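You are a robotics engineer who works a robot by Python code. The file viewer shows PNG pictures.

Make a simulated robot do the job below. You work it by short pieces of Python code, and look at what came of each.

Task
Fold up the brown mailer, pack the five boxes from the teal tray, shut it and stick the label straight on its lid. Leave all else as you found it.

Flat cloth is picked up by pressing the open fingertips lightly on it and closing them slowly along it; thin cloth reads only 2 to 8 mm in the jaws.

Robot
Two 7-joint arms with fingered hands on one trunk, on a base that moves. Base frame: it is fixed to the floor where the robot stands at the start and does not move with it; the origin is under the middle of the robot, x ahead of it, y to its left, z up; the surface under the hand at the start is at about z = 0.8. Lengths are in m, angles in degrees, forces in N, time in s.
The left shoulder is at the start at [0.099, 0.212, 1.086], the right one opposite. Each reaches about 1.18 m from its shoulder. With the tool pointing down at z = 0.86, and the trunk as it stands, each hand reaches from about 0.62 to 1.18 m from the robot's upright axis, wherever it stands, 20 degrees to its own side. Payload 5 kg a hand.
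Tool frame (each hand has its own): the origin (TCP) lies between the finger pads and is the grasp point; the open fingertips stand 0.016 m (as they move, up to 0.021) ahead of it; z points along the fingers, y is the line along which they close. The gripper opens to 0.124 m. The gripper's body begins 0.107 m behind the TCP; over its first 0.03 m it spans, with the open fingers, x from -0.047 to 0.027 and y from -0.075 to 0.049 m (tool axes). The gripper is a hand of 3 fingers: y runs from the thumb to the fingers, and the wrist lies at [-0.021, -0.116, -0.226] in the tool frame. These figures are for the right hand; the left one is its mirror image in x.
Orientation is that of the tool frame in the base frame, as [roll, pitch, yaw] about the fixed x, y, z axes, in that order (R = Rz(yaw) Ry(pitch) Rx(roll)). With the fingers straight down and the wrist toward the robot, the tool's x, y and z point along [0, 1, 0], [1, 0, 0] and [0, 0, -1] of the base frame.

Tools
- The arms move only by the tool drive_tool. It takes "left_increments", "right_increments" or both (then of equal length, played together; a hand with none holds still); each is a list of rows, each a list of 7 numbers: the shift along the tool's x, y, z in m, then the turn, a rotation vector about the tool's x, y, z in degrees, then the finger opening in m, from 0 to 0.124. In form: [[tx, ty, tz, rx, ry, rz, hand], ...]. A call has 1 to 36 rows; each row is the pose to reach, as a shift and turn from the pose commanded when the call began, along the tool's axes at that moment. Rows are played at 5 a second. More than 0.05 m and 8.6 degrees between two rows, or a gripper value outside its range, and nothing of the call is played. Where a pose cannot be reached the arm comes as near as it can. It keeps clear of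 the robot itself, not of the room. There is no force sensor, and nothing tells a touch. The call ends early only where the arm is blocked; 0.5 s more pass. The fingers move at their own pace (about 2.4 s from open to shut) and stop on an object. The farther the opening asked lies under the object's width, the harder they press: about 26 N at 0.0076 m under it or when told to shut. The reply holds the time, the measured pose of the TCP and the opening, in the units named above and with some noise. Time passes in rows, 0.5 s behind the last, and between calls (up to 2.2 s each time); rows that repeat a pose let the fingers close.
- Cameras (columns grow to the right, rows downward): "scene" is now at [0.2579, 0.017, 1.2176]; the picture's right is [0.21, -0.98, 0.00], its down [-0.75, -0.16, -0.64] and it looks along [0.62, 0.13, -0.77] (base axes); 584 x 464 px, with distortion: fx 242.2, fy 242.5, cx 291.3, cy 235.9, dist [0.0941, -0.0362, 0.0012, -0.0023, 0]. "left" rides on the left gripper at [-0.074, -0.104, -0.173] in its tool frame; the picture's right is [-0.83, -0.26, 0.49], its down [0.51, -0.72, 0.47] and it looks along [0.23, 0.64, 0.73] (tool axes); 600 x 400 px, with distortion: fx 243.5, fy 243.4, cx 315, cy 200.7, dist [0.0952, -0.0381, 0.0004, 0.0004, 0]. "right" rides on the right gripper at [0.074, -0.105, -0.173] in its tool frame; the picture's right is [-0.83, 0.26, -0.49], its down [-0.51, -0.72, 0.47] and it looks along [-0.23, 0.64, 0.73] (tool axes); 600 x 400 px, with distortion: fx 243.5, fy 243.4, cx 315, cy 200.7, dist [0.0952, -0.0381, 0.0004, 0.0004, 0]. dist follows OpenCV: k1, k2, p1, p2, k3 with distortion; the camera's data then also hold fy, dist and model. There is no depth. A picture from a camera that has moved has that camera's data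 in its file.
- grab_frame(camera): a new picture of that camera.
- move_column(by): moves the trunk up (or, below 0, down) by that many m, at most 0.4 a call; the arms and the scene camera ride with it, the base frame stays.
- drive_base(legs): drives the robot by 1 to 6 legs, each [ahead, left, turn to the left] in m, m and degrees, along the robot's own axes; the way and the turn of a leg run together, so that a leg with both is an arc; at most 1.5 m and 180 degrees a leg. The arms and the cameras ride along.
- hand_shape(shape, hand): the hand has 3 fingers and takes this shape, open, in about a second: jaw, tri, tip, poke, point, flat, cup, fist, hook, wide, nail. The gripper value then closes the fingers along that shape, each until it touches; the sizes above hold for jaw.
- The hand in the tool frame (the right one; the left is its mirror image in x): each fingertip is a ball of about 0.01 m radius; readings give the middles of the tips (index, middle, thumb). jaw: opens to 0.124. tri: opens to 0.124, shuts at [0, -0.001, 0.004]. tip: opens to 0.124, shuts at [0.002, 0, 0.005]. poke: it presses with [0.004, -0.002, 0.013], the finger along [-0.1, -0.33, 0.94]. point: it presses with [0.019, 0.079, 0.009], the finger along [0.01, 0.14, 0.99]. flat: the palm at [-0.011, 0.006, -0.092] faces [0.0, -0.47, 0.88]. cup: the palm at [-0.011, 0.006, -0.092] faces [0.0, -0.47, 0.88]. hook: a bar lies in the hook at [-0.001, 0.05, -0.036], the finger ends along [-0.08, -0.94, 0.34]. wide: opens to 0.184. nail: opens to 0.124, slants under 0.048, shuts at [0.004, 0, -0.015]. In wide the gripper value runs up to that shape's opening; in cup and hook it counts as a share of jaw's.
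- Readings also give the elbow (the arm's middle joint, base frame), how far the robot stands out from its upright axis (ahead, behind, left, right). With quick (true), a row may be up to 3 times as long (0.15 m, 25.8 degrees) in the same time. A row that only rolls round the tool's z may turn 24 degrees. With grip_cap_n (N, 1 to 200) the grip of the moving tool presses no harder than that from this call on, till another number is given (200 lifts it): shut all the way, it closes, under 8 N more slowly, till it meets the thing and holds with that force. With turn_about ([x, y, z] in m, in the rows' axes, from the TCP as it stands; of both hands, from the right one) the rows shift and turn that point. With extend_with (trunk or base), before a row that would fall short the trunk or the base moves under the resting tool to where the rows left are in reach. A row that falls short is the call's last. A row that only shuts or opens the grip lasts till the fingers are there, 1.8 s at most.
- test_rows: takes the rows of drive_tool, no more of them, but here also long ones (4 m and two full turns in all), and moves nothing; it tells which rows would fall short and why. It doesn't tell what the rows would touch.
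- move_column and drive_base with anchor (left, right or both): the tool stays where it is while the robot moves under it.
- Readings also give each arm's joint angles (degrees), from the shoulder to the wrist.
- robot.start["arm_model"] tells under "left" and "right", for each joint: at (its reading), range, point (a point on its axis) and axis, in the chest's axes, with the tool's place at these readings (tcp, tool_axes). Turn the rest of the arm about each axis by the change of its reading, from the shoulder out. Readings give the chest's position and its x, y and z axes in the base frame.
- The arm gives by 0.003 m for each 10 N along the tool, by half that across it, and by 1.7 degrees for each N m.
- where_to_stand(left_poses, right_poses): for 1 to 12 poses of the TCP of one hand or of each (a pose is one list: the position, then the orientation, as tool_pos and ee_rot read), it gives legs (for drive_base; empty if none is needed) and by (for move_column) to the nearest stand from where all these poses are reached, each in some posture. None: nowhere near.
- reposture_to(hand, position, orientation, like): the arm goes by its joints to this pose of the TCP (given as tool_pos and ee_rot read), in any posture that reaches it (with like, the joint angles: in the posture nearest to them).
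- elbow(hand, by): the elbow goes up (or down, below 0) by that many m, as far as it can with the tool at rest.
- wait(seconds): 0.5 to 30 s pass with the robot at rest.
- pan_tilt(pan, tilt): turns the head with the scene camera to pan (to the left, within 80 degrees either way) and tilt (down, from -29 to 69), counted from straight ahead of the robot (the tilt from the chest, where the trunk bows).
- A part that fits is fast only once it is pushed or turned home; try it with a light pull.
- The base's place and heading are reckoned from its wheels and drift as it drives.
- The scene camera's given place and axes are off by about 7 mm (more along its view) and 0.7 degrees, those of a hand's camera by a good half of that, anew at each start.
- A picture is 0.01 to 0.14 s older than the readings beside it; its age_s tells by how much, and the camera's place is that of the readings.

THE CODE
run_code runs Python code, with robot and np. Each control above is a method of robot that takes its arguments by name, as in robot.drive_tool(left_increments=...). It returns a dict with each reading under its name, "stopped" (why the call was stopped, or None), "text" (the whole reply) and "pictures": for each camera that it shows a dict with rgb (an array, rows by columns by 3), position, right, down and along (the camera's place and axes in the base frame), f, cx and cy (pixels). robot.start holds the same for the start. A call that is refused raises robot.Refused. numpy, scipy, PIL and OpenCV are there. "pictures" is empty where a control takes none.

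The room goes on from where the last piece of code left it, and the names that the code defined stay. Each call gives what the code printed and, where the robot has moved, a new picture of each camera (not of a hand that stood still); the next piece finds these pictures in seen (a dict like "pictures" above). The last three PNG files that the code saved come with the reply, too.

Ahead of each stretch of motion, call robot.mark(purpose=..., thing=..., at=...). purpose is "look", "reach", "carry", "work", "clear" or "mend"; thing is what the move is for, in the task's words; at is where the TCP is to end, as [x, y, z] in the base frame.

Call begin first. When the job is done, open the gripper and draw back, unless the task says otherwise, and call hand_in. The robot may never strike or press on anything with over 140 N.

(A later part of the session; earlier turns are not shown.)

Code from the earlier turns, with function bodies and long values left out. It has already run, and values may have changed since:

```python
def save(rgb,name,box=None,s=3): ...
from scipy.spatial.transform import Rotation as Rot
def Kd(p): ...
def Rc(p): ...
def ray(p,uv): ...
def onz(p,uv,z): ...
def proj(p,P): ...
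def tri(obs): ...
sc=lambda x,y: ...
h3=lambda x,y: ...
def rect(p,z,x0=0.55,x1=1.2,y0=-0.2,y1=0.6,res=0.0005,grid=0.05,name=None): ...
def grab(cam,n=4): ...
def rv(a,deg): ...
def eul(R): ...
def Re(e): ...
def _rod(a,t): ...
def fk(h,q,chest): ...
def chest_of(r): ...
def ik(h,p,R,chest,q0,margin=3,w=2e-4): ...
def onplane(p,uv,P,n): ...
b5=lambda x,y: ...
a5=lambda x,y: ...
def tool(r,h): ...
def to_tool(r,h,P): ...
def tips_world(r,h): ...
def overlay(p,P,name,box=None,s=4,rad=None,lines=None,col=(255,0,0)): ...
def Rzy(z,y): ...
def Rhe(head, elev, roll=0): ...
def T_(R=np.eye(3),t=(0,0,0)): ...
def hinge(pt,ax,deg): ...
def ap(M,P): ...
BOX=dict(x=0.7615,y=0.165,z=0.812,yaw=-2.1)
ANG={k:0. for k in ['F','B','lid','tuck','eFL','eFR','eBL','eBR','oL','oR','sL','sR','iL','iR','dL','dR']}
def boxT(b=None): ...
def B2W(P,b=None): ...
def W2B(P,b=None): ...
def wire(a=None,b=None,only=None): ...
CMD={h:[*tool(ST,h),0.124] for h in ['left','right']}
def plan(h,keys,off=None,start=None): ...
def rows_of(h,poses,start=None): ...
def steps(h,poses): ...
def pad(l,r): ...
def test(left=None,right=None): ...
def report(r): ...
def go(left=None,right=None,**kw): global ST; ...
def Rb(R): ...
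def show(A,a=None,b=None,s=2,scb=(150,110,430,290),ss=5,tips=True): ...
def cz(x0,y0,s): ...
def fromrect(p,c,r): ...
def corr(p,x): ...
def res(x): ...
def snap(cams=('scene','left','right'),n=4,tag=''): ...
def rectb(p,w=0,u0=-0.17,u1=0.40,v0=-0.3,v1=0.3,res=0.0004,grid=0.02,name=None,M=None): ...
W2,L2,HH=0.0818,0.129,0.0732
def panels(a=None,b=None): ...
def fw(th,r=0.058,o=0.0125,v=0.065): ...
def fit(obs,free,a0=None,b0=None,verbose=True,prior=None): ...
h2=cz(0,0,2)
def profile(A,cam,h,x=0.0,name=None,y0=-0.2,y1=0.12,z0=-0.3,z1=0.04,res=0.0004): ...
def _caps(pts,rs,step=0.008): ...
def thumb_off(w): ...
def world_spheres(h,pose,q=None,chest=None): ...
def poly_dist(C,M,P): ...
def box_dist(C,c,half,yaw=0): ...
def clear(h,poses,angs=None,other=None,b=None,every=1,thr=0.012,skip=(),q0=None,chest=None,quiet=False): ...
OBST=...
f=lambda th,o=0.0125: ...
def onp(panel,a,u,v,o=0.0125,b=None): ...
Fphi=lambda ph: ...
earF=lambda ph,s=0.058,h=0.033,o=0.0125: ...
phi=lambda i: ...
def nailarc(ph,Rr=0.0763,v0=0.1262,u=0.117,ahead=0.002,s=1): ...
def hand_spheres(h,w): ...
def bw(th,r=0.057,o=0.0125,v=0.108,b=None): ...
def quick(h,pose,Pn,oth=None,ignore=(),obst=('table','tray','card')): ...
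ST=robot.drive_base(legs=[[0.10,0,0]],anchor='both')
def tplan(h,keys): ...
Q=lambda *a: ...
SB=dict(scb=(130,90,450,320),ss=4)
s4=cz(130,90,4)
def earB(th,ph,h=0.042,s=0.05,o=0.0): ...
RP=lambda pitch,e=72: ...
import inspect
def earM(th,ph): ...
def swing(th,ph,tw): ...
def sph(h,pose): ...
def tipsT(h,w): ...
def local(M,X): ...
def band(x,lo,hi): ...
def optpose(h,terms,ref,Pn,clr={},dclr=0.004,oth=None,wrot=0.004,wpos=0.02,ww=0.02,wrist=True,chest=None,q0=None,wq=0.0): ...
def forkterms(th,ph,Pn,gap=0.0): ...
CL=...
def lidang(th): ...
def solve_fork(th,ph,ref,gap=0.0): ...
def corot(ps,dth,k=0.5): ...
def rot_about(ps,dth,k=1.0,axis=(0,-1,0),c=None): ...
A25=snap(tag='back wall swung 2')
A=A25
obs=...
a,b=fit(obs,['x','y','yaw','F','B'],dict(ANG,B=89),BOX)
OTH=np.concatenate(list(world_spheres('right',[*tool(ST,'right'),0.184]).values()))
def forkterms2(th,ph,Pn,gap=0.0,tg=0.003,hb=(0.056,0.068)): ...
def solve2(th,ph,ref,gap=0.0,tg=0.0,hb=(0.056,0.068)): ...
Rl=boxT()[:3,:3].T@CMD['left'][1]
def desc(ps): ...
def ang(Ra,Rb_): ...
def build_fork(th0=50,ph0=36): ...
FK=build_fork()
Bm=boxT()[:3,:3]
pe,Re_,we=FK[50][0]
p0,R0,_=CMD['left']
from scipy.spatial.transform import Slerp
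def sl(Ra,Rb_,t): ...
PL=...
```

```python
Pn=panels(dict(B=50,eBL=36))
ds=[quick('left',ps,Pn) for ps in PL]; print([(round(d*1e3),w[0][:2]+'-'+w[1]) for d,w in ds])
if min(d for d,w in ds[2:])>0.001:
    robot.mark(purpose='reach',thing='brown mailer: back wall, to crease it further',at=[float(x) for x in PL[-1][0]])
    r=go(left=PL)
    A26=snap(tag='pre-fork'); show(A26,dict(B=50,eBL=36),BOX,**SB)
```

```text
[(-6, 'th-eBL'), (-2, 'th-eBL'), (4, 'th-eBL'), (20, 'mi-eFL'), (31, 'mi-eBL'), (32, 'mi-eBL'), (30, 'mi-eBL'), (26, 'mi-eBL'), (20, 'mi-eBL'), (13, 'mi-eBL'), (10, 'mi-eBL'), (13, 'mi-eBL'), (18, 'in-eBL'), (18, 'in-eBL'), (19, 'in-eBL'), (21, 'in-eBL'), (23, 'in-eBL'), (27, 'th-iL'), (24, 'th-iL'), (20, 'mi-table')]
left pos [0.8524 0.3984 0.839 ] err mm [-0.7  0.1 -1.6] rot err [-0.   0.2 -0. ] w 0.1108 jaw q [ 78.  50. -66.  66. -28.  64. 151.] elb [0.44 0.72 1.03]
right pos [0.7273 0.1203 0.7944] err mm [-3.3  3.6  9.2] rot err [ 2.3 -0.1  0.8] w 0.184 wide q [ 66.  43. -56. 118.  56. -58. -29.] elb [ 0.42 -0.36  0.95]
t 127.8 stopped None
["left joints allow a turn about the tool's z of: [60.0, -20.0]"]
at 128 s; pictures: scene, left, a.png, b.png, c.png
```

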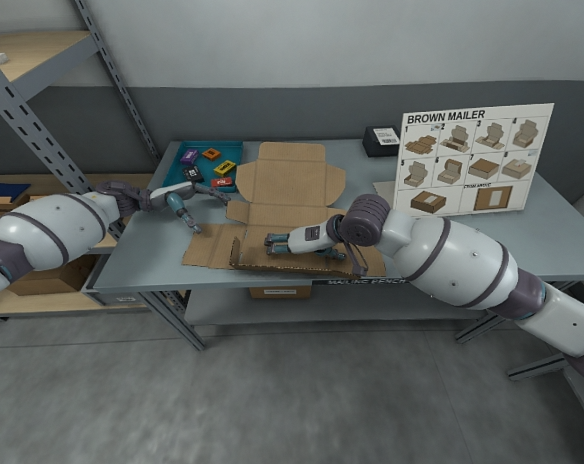

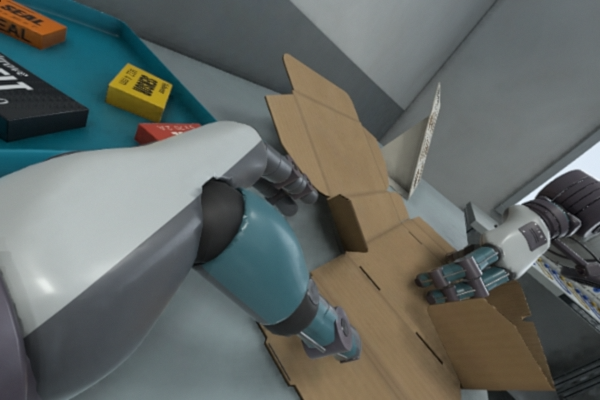

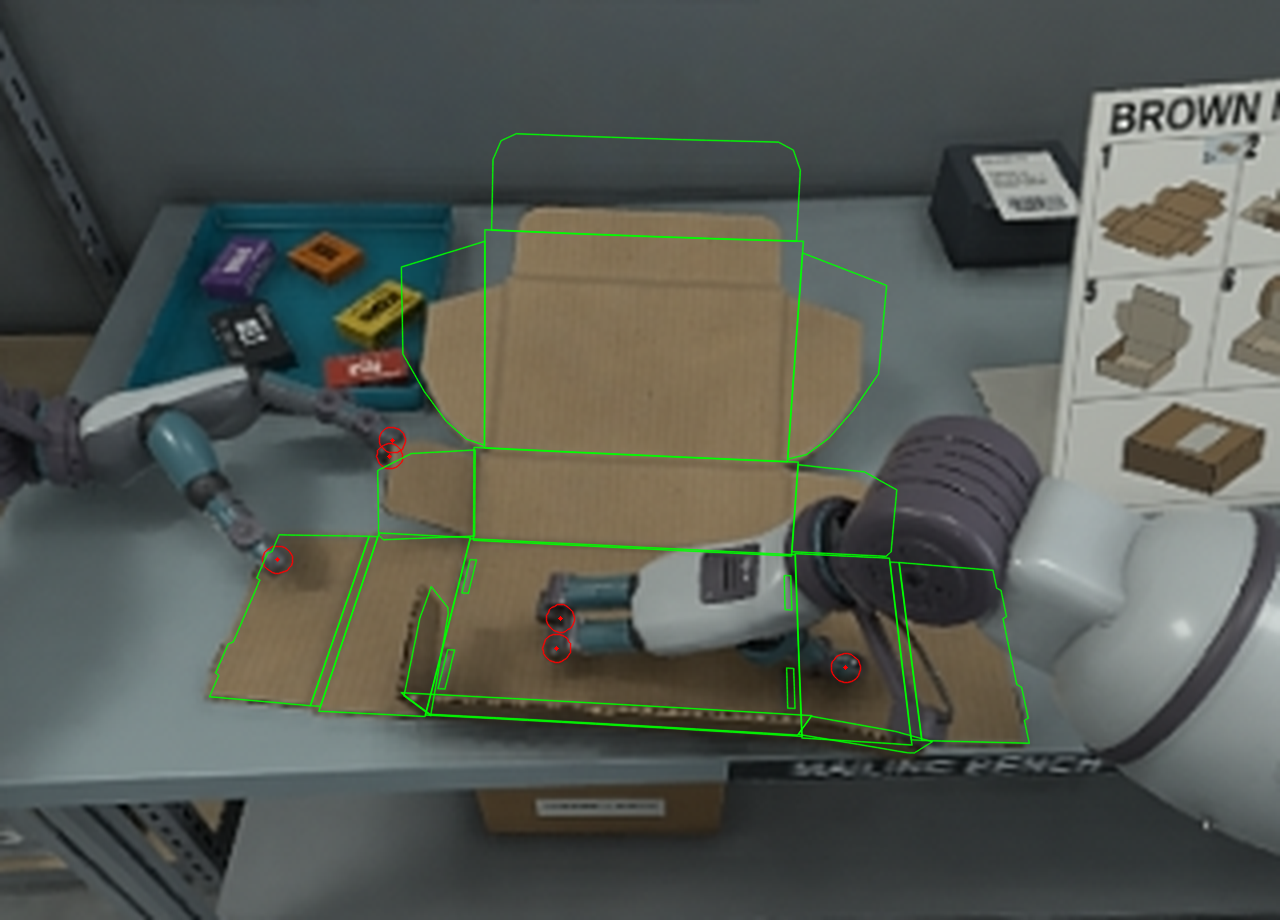

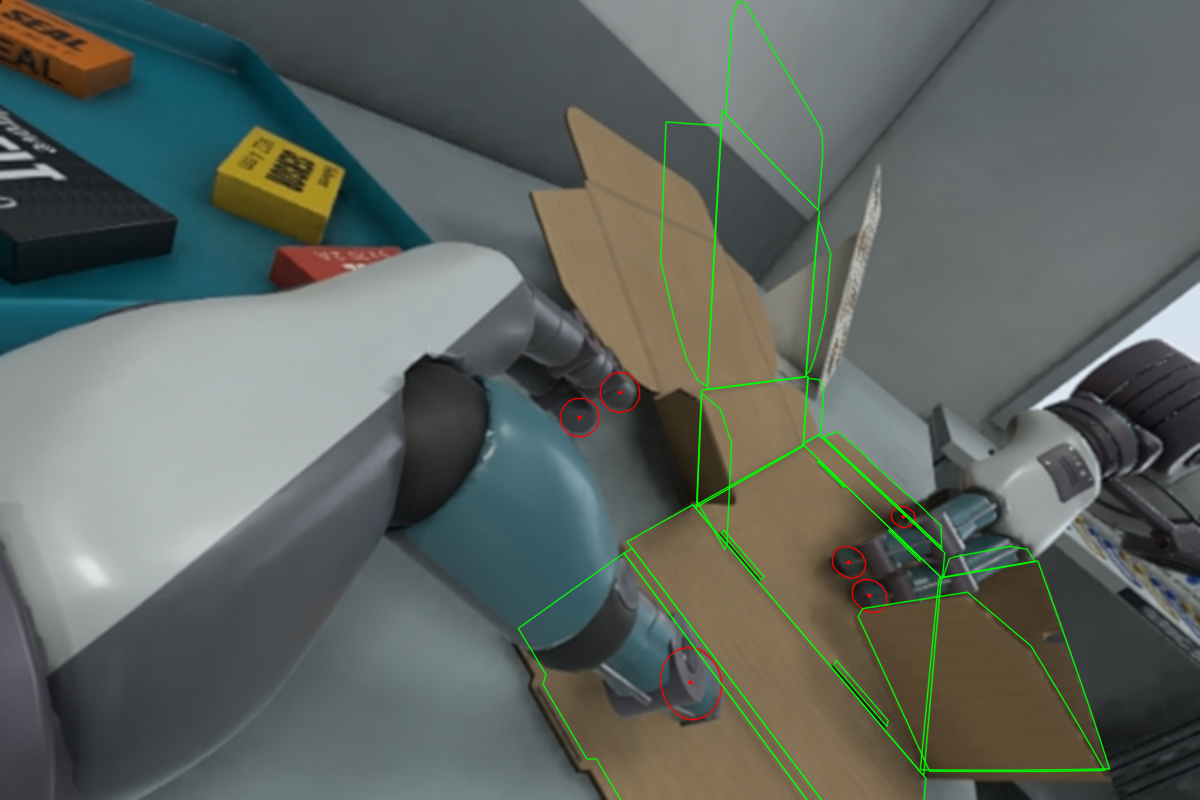

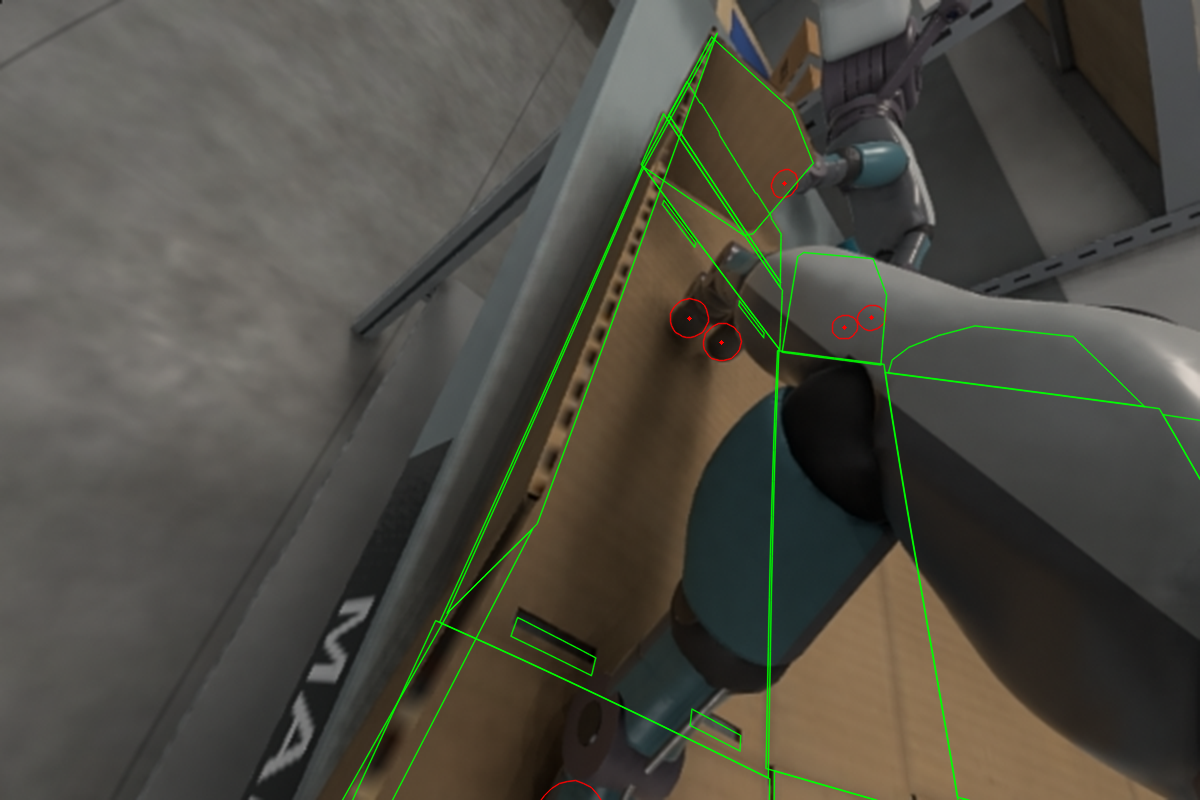

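```python
A=A26
obs=[(A['scene'],'iL',(-.0757,.2793),s4(210,697)),(A['scene'],'lid',(.315,.118),s4(510,277)),(A['scene'],'lid',(.315,-.118),s4(786,286)),(A['scene'],'dL',(.286,.181),s4(427,306)),(A['scene'],'dR',(.286,-.181),s4(862,324)),(A['scene'],'iR',(-.0757,-.2793),s4(1021,747)),
(A['left'],'dL',(.286,.181),h2(531,192)),(A['left'],'lid',(.315,.118),h2(585,183)),(A['left'],'eBL',(.137,.2025),h2(695,393)),(A['left'],'eBL',(.087,.2025),h2(735,502)),(A['left'],'B',(.153,.1262),h2(657,396)),
(A['left'],'floor',(.0433,.1225),h2(740,557)),(A['left'],'floor',(-.0433,.1225),h2(860,695)),(A['left'],'oL',(.083,.202),h2(623,545)),(A['left'],'F',(-.155,.1262),h2(1110,779)),(A['left'],'eFL',(-.087,.2025),h2(856,612)),(A['left'],'eFL',(-.137,.2025),h2(966,593))]
a,b=fit(obs,['x','y','yaw','F','B','lid','eBL','eFL'],dict(ANG,B=25,eBL=40),BOX)
show(A,a,b,**SB)
```

```text
{'x': (np.float64(0.7479), np.float64(0.7)), 'y': (np.float64(0.1791), np.float64(1.0)), 'yaw': (np.float64(-4.8081), np.float64(0.3)), 'F': (np.float64(69.0), np.float64(0.5)), 'B': (np.float64(25.1), np.float64(0.9)), 'lid': (np.float64(-0.7), np.float64(1.5)), 'eBL': (np.float64(44.1), np.float64(0.9)), 'eFL': (np.float64(93.3), np.float64(2.1))}
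res [1.8 0.4 1.  1.1 0.2 0.6 0.5 1.5 3.9 1.2 1.8 0.4 1.1 1.  2.1 0.5 0.5]
at 128 s; pictures: a.png, b.png, c.png
```

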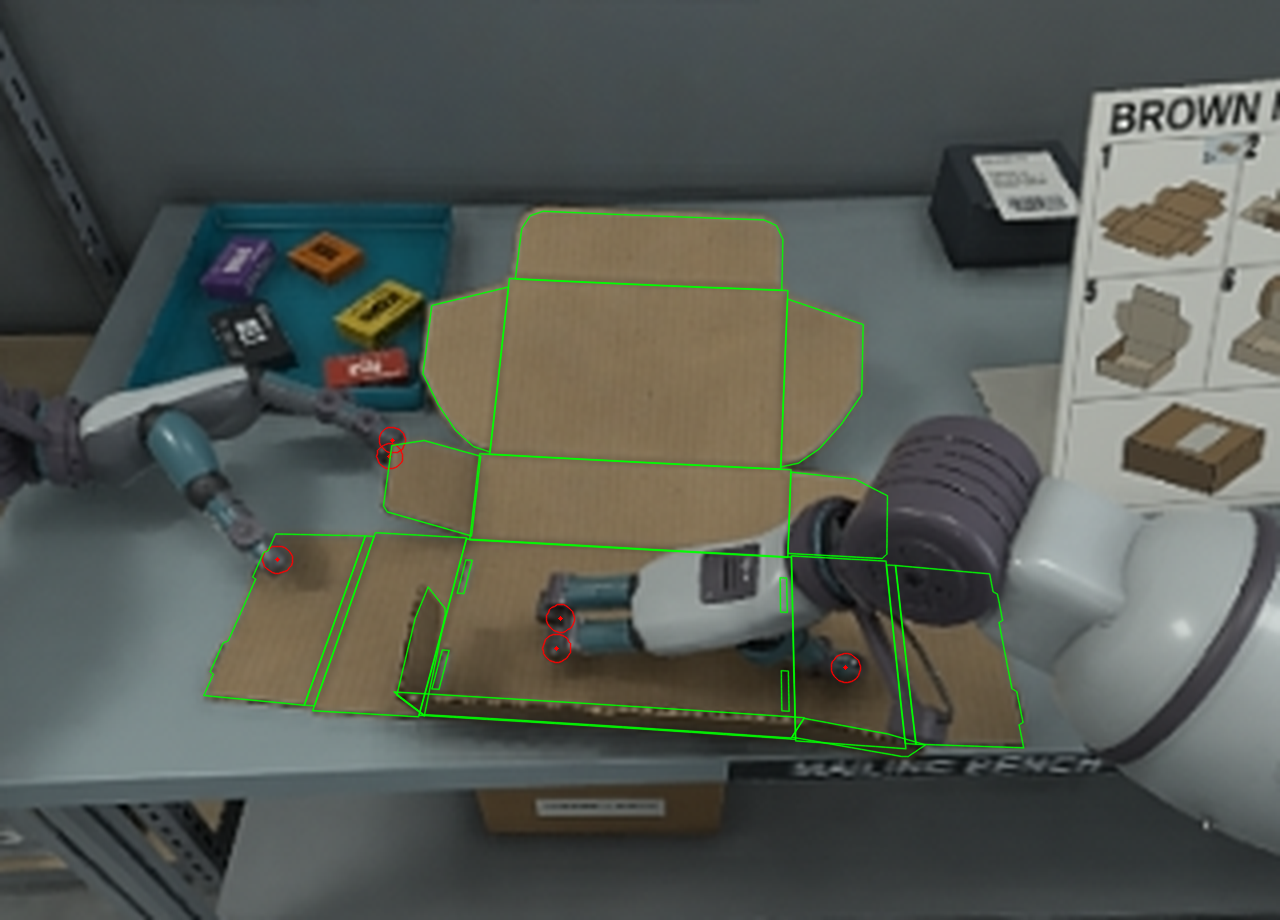

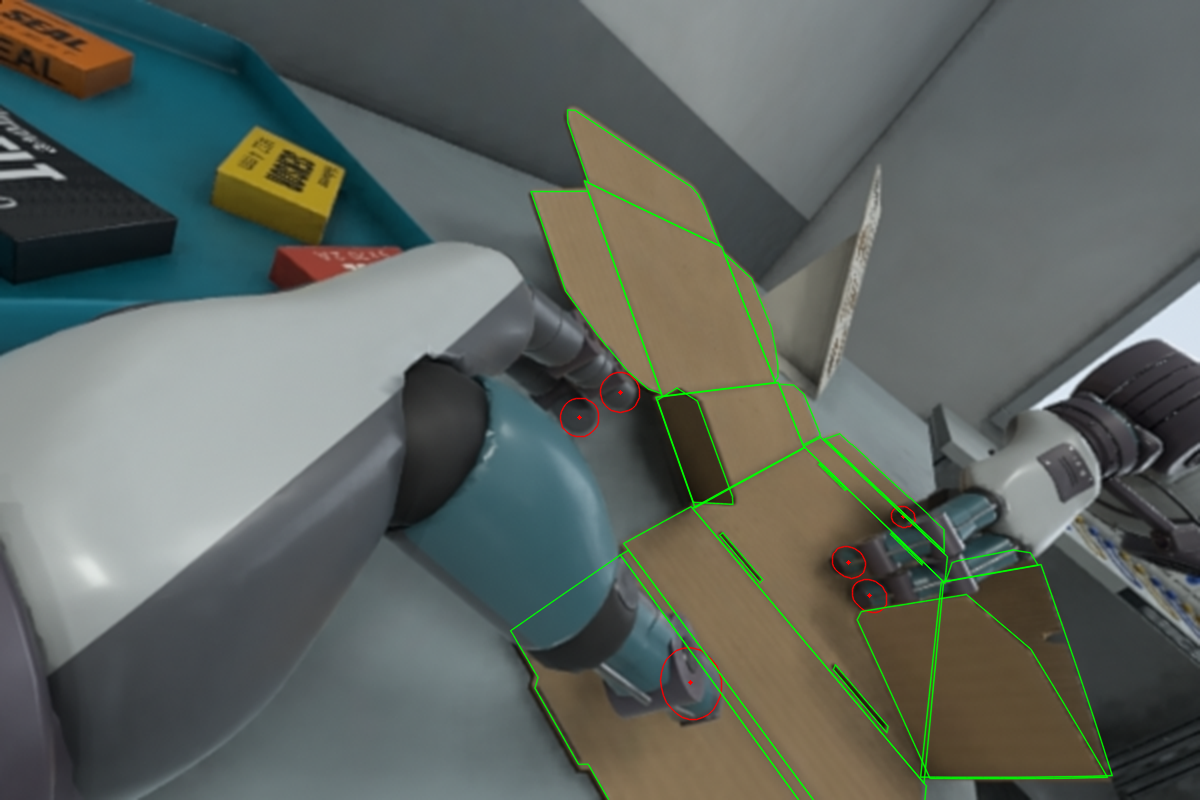

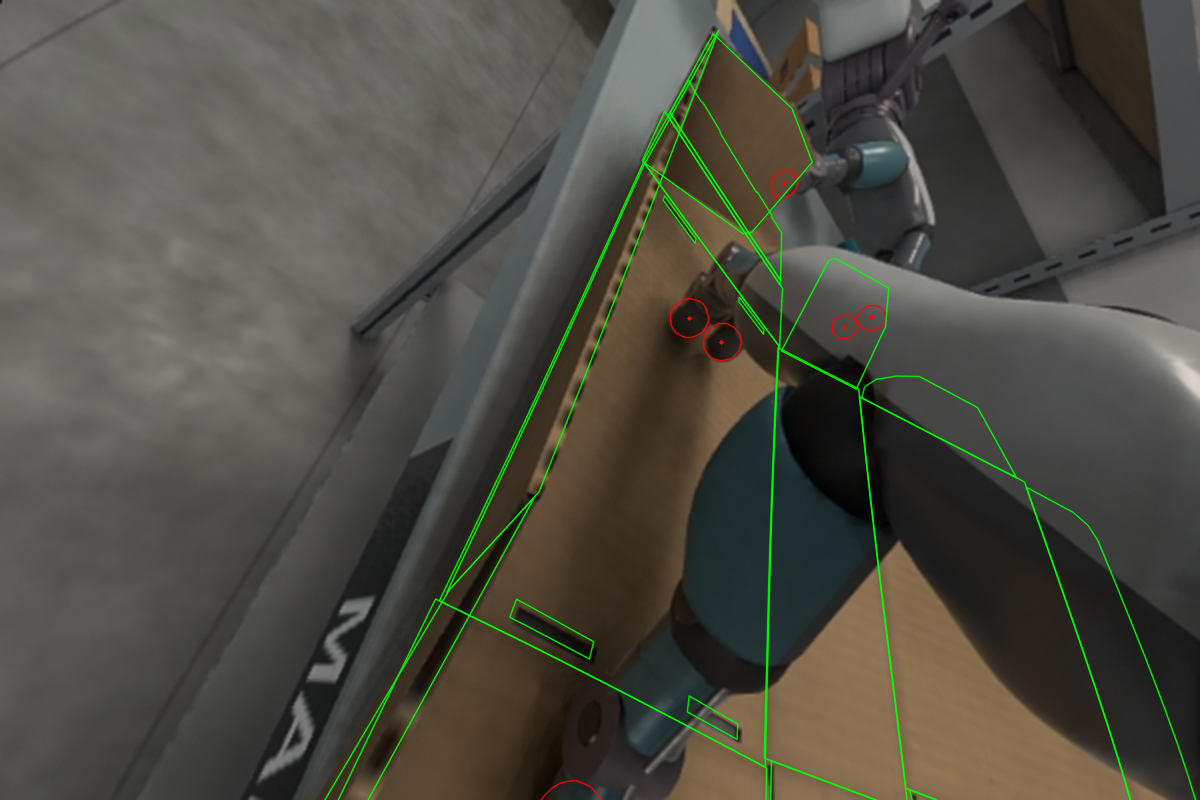

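```python
BOX.update(x=0.7483,y=0.178,yaw=-4.7); ANG.update(F=69.0,B=25.0,eBL=44.0,eFL=93.0); Bm=boxT()[:3,:3]
FK=build_fork(50,44)
def solve3(th,ph,ref,gap,hb,dl=12):
    Pn=panels(dict(B=th,eBL=ph,dL=dl))
    def t(ps,T):
        lw=local(Pn['B'][0],T[:2]); i=np.argmax(lw[:,2])
        return [2*(lw[:,2].max()+0.0114+gap),band(lw[i,1],0.098,0.111),band(lw[i,0]-W2,*hb),band(ps[2],0.1,0.124)]
    return optpose('left',t,ref,Pn,{**CL,('index','lid'):-0.0005,('index','dL'):0.0,'table':0.006,'oL':0.006,'tray':0.008},oth=OTH,wrot=0.01)
def shift(ps,d,w=None): return [ps[0]+Bm@np.array(d,float),ps[1],ps[2] if w is None else w]
FK[41]=solve3(41,44,shift(FK[50][0],[0.018,0,0],0.12),0.0,(0.075,0.095))
FK[33]=solve3(33,44,shift(FK[41][0],[0.018,0,0],0.12),0.0,(0.09,0.115))
FK[25]=solve3(25,44,shift(FK[33][0],[0.022,0,0],0.12),0.002,(0.10,0.14),dl=15)
q=np.array(ST['left_joint angles'])
for th in (25,33,41):
    ps,e=FK[th]; q,e1,e2=ik('left',ps[0],ps[1],chest_of(ST),q); print(th,round(e,1),desc(ps),np.round(q),round(e1,4))
    clear('left',[ps],dict(B=th,eBL=44),thr=0.008)
```

```text
50 18.7 z [-0.16 -0.86 -0.49] y [ 0.93 -0.3   0.22] w 0.124 tips [[0.133, 0.111, 0.034], [0.141, 0.121, 0.013], [0.003, 0.16, -0.003]] [ 71.  53. -64.  85. -32.  37. 146.] 0.0
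62 1.1 z [-0.34 -0.85 -0.39] y [ 0.89 -0.42  0.14] w 0.124 tips [[0.12, 0.11, 0.046], [0.127, 0.117, 0.023], [-0.005, 0.176, 0.018]] [ 74.  50. -65.  78. -29.  52. 150.] 0.0
73 0.2 z [-0.34 -0.83 -0.44] y [ 0.87 -0.45  0.19] w 0.124 tips [[0.11, 0.11, 0.051], [0.118, 0.118, 0.03], [-0.012, 0.18, 0.018]] [ 74.  51. -65.  80. -30.  52. 147.] 0.0
84 0.7 z [-0.23 -0.71 -0.67] y [ 0.6  -0.64  0.48] w 0.036 tips [[0.1, 0.115, 0.061], [0.119, 0.121, 0.047], [0.073, 0.154, 0.03]] [ 77.  46. -61.  74. -37.  60. 124.] 0.0
95 0.0 z [-0.12 -0.67 -0.73] y [ 0.46 -0.69  0.56] w 0.035 tips [[0.088, 0.114, 0.063], [0.109, 0.121, 0.053], [0.07, 0.155, 0.029]] [ 76.  47. -59.  78. -39.  58. 114.] 0.0
107 0.0 z [-0.   -0.65 -0.76] y [ 0.36 -0.71  0.6 ] w 0.034 tips [[0.074, 0.114, 0.062], [0.097, 0.121, 0.056], [0.063, 0.155, 0.028]] [ 73.  49. -56.  83. -40.  55. 107.] 0.0
119 0.0 z [ 0.16 -0.63 -0.76] y [ 0.25 -0.72  0.65] w 0.033 tips [[0.062, 0.114, 0.058], [0.085, 0.121, 0.057], [0.057, 0.155, 0.025]] [ 68.  51. -52.  89. -41.  50.  96.] 0.0
130 3.1 z [ 0.17 -0.69 -0.7 ] y [ 0.15 -0.69  0.71] w 0.031 tips [[0.054, 0.116, 0.05], [0.078, 0.122, 0.05], [0.055, 0.154, 0.015]] [ 65.  49. -49.  85. -37.  55.  87.] 0.0
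25 1.4 z [-0.47 -0.79 -0.41] y [ 0.83 -0.55  0.12] w 0.124 tips [[0.215, 0.111, 0.045], [0.222, 0.118, 0.023], [0.1, 0.195, 0.022]] [ 86.  33. -68.  45. -32.  74. 147.] 0.0
  index-dL: min -13.4 mm at row 0 (rows 0..0)
  index-lid: min 0.6 mm at row 0 (rows 0..0)
  palm-tray: min 7.5 mm at row 0 (rows 0..0)
  wrist-tray: min 2.7 mm at row 0 (rows 0..0)
  end q [ 86.  33. -68.  45. -32.  74. 147.] elbow [0.54 0.61 1.03]
33 17.8 z [-0.27 -0.83 -0.49] y [ 0.87 -0.43  0.24] w 0.114 tips [[0.164, 0.112, 0.036], [0.174, 0.121, 0.016], [0.052, 0.174, -0.001]] [ 76.  45. -64.  70. -32.  53. 143.] 0.0
  index-dL: min -12.6 mm at row 0 (rows 0..0)
  index-lid: min -0.5 mm at row 0 (rows 0..0)
  middle-dL: min 7.0 mm at row 0 (rows 0..0)
  thumb-iL: min 7.1 mm at row 0 (rows 0..0)
  thumb-oL: min -11.8 mm at row 0 (rows 0..0)
  thumb-sL: min 2.6 mm at row 0 (rows 0..0)
  thumb-table: min -9.3 mm at row 0 (rows 0..0)
  wrist-table: min 4.5 mm at row 0 (rows 0..0)
  end q [ 76.  45. -64.  70. -32.  53. 143.] elbow [0.45 0.69 1.01]
41 17.2 z [-0.23 -0.84 -0.49] y [ 0.89 -0.39  0.24] w 0.124 tips [[0.146, 0.113, 0.038], [0.155, 0.122, 0.017], [0.022, 0.174, -0.002]] [ 74.  49. -64.  77. -31.  47. 143.] 0.0
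  index-B: min -0.7 mm at row 0 (rows 0..0)
  index-dL: min -8.2 mm at row 0 (rows 0..0)
  index-eBL: min 0.7 mm at row 0 (rows 0..0)
  index-lid: min -0.8 mm at row 0 (rows 0..0)
  thumb-iL: min 7.9 mm at row 0 (rows 0..0)
  thumb-oL: min -11.2 mm at row 0 (rows 0..0)
  thumb-sL: min 3.4 mm at row 0 (rows 0..0)
  thumb-table: min -9.9 mm at row 0 (rows 0..0)
  wrist-table: min 5.1 mm at row 0 (rows 0..0)
  end q [ 73.  49. -63.  77. -32.  47. 144.] elbow [0.43 0.71 1.01]
at 128 s; pictures: none, as the robot has not moved
```

```python
def iplan(h,keys,which=0,start=None):
    p0,R0,w0=start or CMD[h]; P=plan(h,keys,start=[p0+R0@tipsT(h,w0)[which],R0,w0])
    return [[p-R@tipsT(h,w)[which],R,w] for p,R,w in P]
def Rzy_b(z,y):
    z=np.array(z,float); z/=np.linalg.norm(z); y=np.array(y,float); y-=z*(y@z); y/=np.linalg.norm(y); return boxT()[:3,:3]@np.c_[np.cross(y,z),y,z]
def itip(ps,h='left',k=0): return ps[0]+ps[1]@tipsT(h,ps[2])[k]
RE=Rzy_b((-0.45,-0.77,-0.45),(0.84,-0.54,0.085)); RE2=Rzy_b((-0.40,-0.78,-0.48),(0.83,-0.53,0.17))
o=0.0114
keys=[(4,B2W([0.197,0.19,0.036]),RE,0.124),(4,bw(25,0.127,o+0.002,0.109),RE,0.124),(2,bw(33,0.107,o,0.109),RE,0.124),(2,bw(41,0.09,o,0.109),RE,0.124),(2,bw(50,0.076,o,0.109),RE,0.124),(2,bw(62,0.066,o,0.109),RE,0.124),(2,bw(73,0.062,o,0.11),RE2,0.115),
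      (4,bw(80,0.062,o,0.111),sl(RE2,FK[84][0][1],0.55),0.077),(4,itip(FK[84][0])+Bm@[0,-0.002,0],FK[84][0][1],FK[84][0][2])]
thk=np.interp(np.arange(1,27),np.cumsum([k[0] for k in keys]),[25,25,33,41,50,62,73,80,84])
PL=iplan('left',keys); print(steps('left',PL))
for i,ps in enumerate(PL):
    Pn=panels(dict(B=thk[i],eBL=44)); Sp=sph('left',ps); T=W2B(tipsT('left',ps[2])@ps[1].T+ps[0])
    dd={(k,n):(poly_dist(Sp[k][:,:3],*Pn[n])-Sp[k][:,3]).min() for k in Sp for n in ('B','lid','dL','eBL','oL','eFL')}
    print(i,round(thk[i]),T[2].round(3),T[1].round(3),{k[0][:2]+k[1]:round(d*1e3) for k,d in dd.items() if d<0.005})
q=clear('left',PL,lambda i:dict(B=thk[i],eBL=44),thr=0.015,skip=('B','lid','dL','eBL','oL','eFL','sL','iL'))
```

```text
(np.float64(0.027690282861934947), np.float64(4.187090089999561))
0 25 [0.047 0.263 0.026] [0.167 0.202 0.022] {}
1 25 [0.063 0.27  0.021] [0.186 0.202 0.018] {}
2 25 [0.076 0.273 0.019] [0.199 0.201 0.015] {}
3 25 [0.081 0.272 0.018] [0.204 0.198 0.014] {}
4 25 [0.082 0.258 0.018] [0.206 0.183 0.014] {'indL': 5}
5 25 [0.084 0.23  0.019] [0.208 0.156 0.015] {'indL': -8}
6 25 [0.086 0.203 0.02 ] [0.21  0.129 0.017] {'inlid': 4, 'indL': -13}
7 25 [0.086 0.191 0.022] [0.21  0.117 0.018] {'inlid': -1, 'indL': -13, 'midL': 4}
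8 29 [0.076 0.191 0.025] [0.2   0.117 0.022] {'inlid': 1, 'indL': -13}
9 33 [0.061 0.191 0.029] [0.185 0.117 0.025] {'inlid': -2, 'indL': -14}
10 37 [0.051 0.191 0.03 ] [0.175 0.117 0.027] {'inlid': -1, 'indL': -14}
11 41 [0.041 0.191 0.031] [0.165 0.117 0.027] {'inlid': -1, 'indL': -12}
12 46 [0.032 0.191 0.031] [0.156 0.117 0.027] {'inB': 4, 'inlid': 0, 'indL': -10}
13 50 [0.023 0.191 0.031] [0.147 0.117 0.028] {'inB': 0, 'inlid': 0, 'indL': -7}
14 56 [0.014 0.191 0.032] [0.138 0.117 0.028] {'inB': 0, 'inlid': 1, 'indL': -4, 'ineBL': 3}
15 62 [0.006 0.191 0.033] [0.13  0.117 0.03 ] {'inB': 0, 'inlid': 1, 'indL': -1, 'ineBL': 2}
16 68 [0.002 0.189 0.03 ] [0.124 0.118 0.031] {'inB': -1, 'inlid': 2, 'indL': 1, 'ineBL': 2}
17 73 [0.003 0.186 0.026] [0.12  0.118 0.033] {'inB': 0, 'inlid': 3, 'indL': 4, 'ineBL': 4}
18 75 [0.009 0.183 0.022] [0.119 0.118 0.035] {'inB': 0, 'inlid': 3, 'indL': 4, 'ineBL': 4}
19 76 [0.019 0.18  0.019] [0.119 0.118 0.037] {'inB': 0, 'inlid': 3, 'indL': 4, 'ineBL': 5, 'theBL': 0}
20 78 [0.029 0.176 0.018] [0.119 0.118 0.038] {'inB': 0, 'inlid': 4, 'indL': 5, 'theBL': -10}
21 80 [0.039 0.172 0.018] [0.119 0.119 0.04 ] {'inB': 1, 'inlid': 5, 'theBL': -11}
22 81 [0.048 0.167 0.019] [0.119 0.119 0.042] {'inB': 0, 'inlid': 4, 'indL': 5, 'theBL': -9}
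23 82 [0.057 0.163 0.022] [0.119 0.119 0.043] {'inB': 0, 'inlid': 4, 'indL': 5, 'theBL': -7}
24 83 [0.065 0.157 0.025] [0.119 0.119 0.045] {'inB': 0, 'inlid': 4, 'indL': 4, 'theBL': -4}
25 84 [0.073 0.152 0.03 ] [0.119 0.119 0.047] {'inB': 1, 'inlid': 4, 'indL': 5, 'theBL': -3}
  index-tray: min 11.9 mm at row 3 (rows 3..4)
  middle-table: min 6.9 mm at row 3 (rows 0..8)
  middle-tray: min -12.3 mm at row 3 (rows 0..7)
  palm-tray: min 4.8 mm at row 3 (rows 1..8)
  thumb-table: min 9.7 mm at row 20 (rows 1..23)
  end q [ 77.  45. -61.  74. -37.  59. 124.] elbow [0.46 0.69 1.02]
at 128 s; pictures: none, as the robot has not moved
```

```python
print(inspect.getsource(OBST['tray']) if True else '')
A=A26
for uv in [(132,390),(420,392),(450,207)]: print(onz(A['scene'],s4(*uv),0.832).round(3))
for zz,yy in [((-0.45,-0.77,-0.45),(0.84,-0.54,0.085)),((-0.36,-0.78,-0.51),(0.87,-0.48,0.10)),((-0.38,-0.74,-0.55),(0.86,-0.5,0.09))]:
    R_=Rzy_b(zz,yy)
    for u in (0.172,0.18):
        o_=[]
        for v in (0.17,0.14,0.109):
            uu=u-(v-0.109)*0.25
            ps=[B2W([uu,v,0.034])-R_@tipsT('left',0.124)[0],R_,0.124]; Sp=np.concatenate(list(sph('left',ps).values()))
            o_.append(round((OBST['tray'](Sp[:,:3])-Sp[:,3]).min()*1e3))
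        print(zz,u,o_,W2B(tipsT('left',0.124)@R_.T+ps[0]).round(3).tolist())
```

```text
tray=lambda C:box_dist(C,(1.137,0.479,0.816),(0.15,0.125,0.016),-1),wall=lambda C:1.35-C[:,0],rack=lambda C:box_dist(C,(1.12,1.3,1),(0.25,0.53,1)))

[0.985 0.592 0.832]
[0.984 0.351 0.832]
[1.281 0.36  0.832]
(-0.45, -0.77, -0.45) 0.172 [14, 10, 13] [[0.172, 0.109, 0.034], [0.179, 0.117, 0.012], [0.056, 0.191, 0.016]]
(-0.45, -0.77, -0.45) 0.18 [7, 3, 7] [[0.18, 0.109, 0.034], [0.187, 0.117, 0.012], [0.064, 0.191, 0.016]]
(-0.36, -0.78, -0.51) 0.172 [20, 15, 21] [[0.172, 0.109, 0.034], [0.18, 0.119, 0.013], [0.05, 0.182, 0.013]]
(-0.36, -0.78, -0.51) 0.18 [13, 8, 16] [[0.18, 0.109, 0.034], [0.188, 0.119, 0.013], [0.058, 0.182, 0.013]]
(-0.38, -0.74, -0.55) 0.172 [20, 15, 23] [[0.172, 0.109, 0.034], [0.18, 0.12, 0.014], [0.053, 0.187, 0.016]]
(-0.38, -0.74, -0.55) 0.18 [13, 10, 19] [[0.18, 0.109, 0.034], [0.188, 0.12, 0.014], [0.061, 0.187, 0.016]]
at 128 s; pictures: none, as the robot has not moved
```

```python
RE=Rzy_b((-0.27,-0.80,-0.54),(0.92,-0.385,0.085)); RE2=Rzy_b((-0.36,-0.77,-0.53),(0.85,-0.5,0.15))
keys=[(3,B2W([0.168,0.192,0.034]),RE,0.124),(2,B2W([0.177,0.16,0.032]),RE,0.124),(3,B2W([0.176,0.109,0.034]),RE,0.124),(2,bw(38,0.09,o,0.109),RE,0.124),(2,bw(50,0.075,o,0.109),sl(RE,RE2,.3),0.124),(2,bw(62,0.066,o,0.109),sl(RE,RE2,.7),0.124),(2,bw(73,0.062,o,0.11),RE2,0.115),
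      (4,bw(80,0.062,o,0.111),sl(RE2,FK[84][0][1],0.6),0.077),(4,itip(FK[84][0])+Bm@[0,-0.002,0],FK[84][0][1],FK[84][0][2])]
nk=np.cumsum([k[0] for k in keys]); thk=np.interp(np.arange(1,nk[-1]+1),nk,[25,25,28,38,50,62,73,80,84])
PL=iplan('left',keys); print(steps('left',PL))
for i,ps in enumerate(PL):
    Pn=panels(dict(B=thk[i],eBL=44)); Sp=sph('left',ps); T=W2B(tipsT('left',ps[2])@ps[1].T+ps[0])
    dd={(k,n):(poly_dist(Sp[k][:,:3],*Pn[n])-Sp[k][:,3]).min() for k in Sp for n in ('B','lid','dL','eBL','oL','eFL')}
    print(i,round(thk[i]),T[2].round(3),T[1].round(3),{k[0][:2]+k[1]:round(d*1e3) for k,d in dd.items() if d<0.005})
q=clear('left',PL,lambda i:dict(B=thk[i],eBL=44),thr=0.015,skip=('B','lid','dL','eBL','oL','eFL','sL','iL'))
```

```text
(np.float64(0.020838794731687187), np.float64(5.610869938322801))
0 25 [0.031 0.255 0.024] [0.158 0.203 0.021] {}
1 25 [0.035 0.254 0.018] [0.168 0.204 0.016] {}
2 25 [0.039 0.252 0.015] [0.175 0.203 0.013] {}
3 25 [0.044 0.24  0.014] [0.18  0.191 0.012] {}
4 25 [0.048 0.22  0.013] [0.184 0.171 0.011] {'indL': 0}
5 26 [0.049 0.199 0.013] [0.185 0.151 0.012] {'indL': -11, 'thoL': 3}
6 27 [0.049 0.179 0.014] [0.185 0.13  0.012] {'inlid': 1, 'indL': -12, 'midL': 1, 'thoL': 4}
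7 28 [0.047 0.169 0.015] [0.183 0.12  0.013] {'inlid': -3, 'indL': -12, 'midL': -3, 'theBL': 0, 'thoL': 5}
8 33 [0.04  0.169 0.02 ] [0.176 0.12  0.019] {'inlid': -2, 'indL': -12, 'midL': 1, 'theBL': -4}
9 38 [0.03  0.169 0.026] [0.166 0.12  0.024] {'inlid': -3, 'indL': -12, 'midL': 3, 'theBL': -4}
10 44 [0.021 0.171 0.027] [0.156 0.12  0.027] {'inB': 3, 'inlid': -2, 'indL': -12, 'theBL': 2}
11 50 [0.012 0.174 0.027] [0.146 0.12  0.028] {'inB': 0, 'inlid': -2, 'indL': -13, 'ineBL': 3}
12 56 [0.006 0.178 0.027] [0.138 0.119 0.03 ] {'inB': -1, 'inlid': -1, 'indL': -10, 'ineBL': 0}
13 62 [0.001 0.181 0.027] [0.131 0.119 0.031] {'inB': -1, 'inlid': 0, 'indL': -6, 'ineBL': 0}
14 68 [-0.002  0.183  0.028] [0.125 0.119 0.033] {'inB': -1, 'inlid': 0, 'indL': -4, 'ineBL': 0}
15 73 [0.    0.183 0.029] [0.12  0.12  0.034] {'inB': 0, 'inlid': 3, 'indL': 1, 'ineBL': 3}
16 75 [0.007 0.182 0.026] [0.119 0.12  0.035] {'inB': -1, 'inlid': 3, 'indL': 3, 'ineBL': 3}
17 76 [0.017 0.18  0.021] [0.119 0.119 0.037] {'inB': 0, 'inlid': 3, 'indL': 4, 'ineBL': 5, 'theBL': 2}
18 78 [0.029 0.176 0.018] [0.119 0.119 0.039] {'inB': 0, 'inlid': 3, 'indL': 4, 'theBL': -10}
19 80 [0.04  0.172 0.017] [0.119 0.119 0.04 ] {'inB': 1, 'inlid': 4, 'indL': 5, 'theBL': -11}
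20 81 [0.049 0.168 0.019] [0.119 0.119 0.042] {'inB': 0, 'inlid': 4, 'indL': 5, 'theBL': -9}
21 82 [0.057 0.163 0.021] [0.119 0.119 0.044] {'inB': 0, 'inlid': 4, 'indL': 4, 'theBL': -6}
22 83 [0.065 0.158 0.025] [0.119 0.119 0.045] {'inB': 0, 'inlid': 4, 'indL': 4, 'theBL': -4}
23 84 [0.073 0.152 0.03 ] [0.119 0.119 0.047] {'inB': 1, 'inlid': 4, 'indL': 5, 'theBL': -3}
  middle-table: min 4.1 mm at row 4 (rows 0..8)
  middle-tray: min 8.1 mm at row 4 (rows 2..5)
  thumb-table: min 5.3 mm at row 4 (rows 1..21)
  end q [ 77.  45. -61.  74. -37.  59. 124.] elbow [0.46 0.69 1.02]
at 128 s; pictures: none, as the robot has not moved
```

```python
RE1=Rzy_b((-0.38,-0.75,-0.54),(0.86,-0.5,0.08))
keys=[(3,B2W([0.168,0.192,0.035]),RE,0.124),(2,B2W([0.177,0.16,0.033]),sl(RE,RE1,0.25),0.124),(3,B2W([0.176,0.109,0.035]),RE1,0.124),(2,bw(38,0.09,o,0.109),RE1,0.124),(2,bw(50,0.075,o,0.109),RE1,0.124),(2,bw(62,0.066,o,0.109),sl(RE1,RE2,.5),0.124),(2,bw(74,0.063,o,0.11),RE2,0.115),
      (4,bw(81,0.063,o,0.111),sl(RE2,FK[84][0][1],0.45),0.077),(4,itip(FK[84][0])+Bm@[-0.001,-0.002,0.001],FK[84][0][1],FK[84][0][2])]
PL=iplan('left',keys)
q=clear('left',PL,lambda i:dict(B=thk[i],eBL=44),thr=0.01,skip=('B','lid','dL','oL','sL','iL'))
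robot.mark(purpose='work',thing='brown mailer: raise the back wall and crease it past upright',at=[float(x) for x in PL[-1][0]])
r=go(left=PL)
A27=snap(tag='fork 84'); show(A27,dict(B=85,eBL=0),BOX,**SB)
```

```text
index-eBL: min -0.2 mm at row 14 (rows 10..23)
  middle-table: min 5.1 mm at row 4 (rows 1..7)
  middle-tray: min 6.6 mm at row 5 (rows 4..5)
  thumb-eBL: min -11.7 mm at row 19 (rows 8..23)
  thumb-table: min 6.7 mm at row 4 (rows 2..7)
  end q [ 77.  46. -61.  74. -37.  59. 124.] elbow [0.46 0.69 1.02]
left pos [0.8495 0.3083 0.8494] err mm [ 0.5  1.7 -0.3] rot err [-0.3  0.   0.1] w 0.0264 jaw q [ 78.  46. -62.  74. -36.  59. 124.] elb [0.46 0.69 1.02]
right pos [0.7274 0.1179 0.795 ] err mm [-3.2  1.2  9.8] rot err [2.4 0.1 0. ] w 0.1837 wide q [ 66.  44. -56. 118.  55. -58. -28.] elb [ 0.42 -0.36  0.95]
t 133.2 stopped None
["left joints allow a turn about the tool's z of: [80.0, -40.0]"]
at 134 s; pictures: scene, left, a.png, b.png, c.png
```

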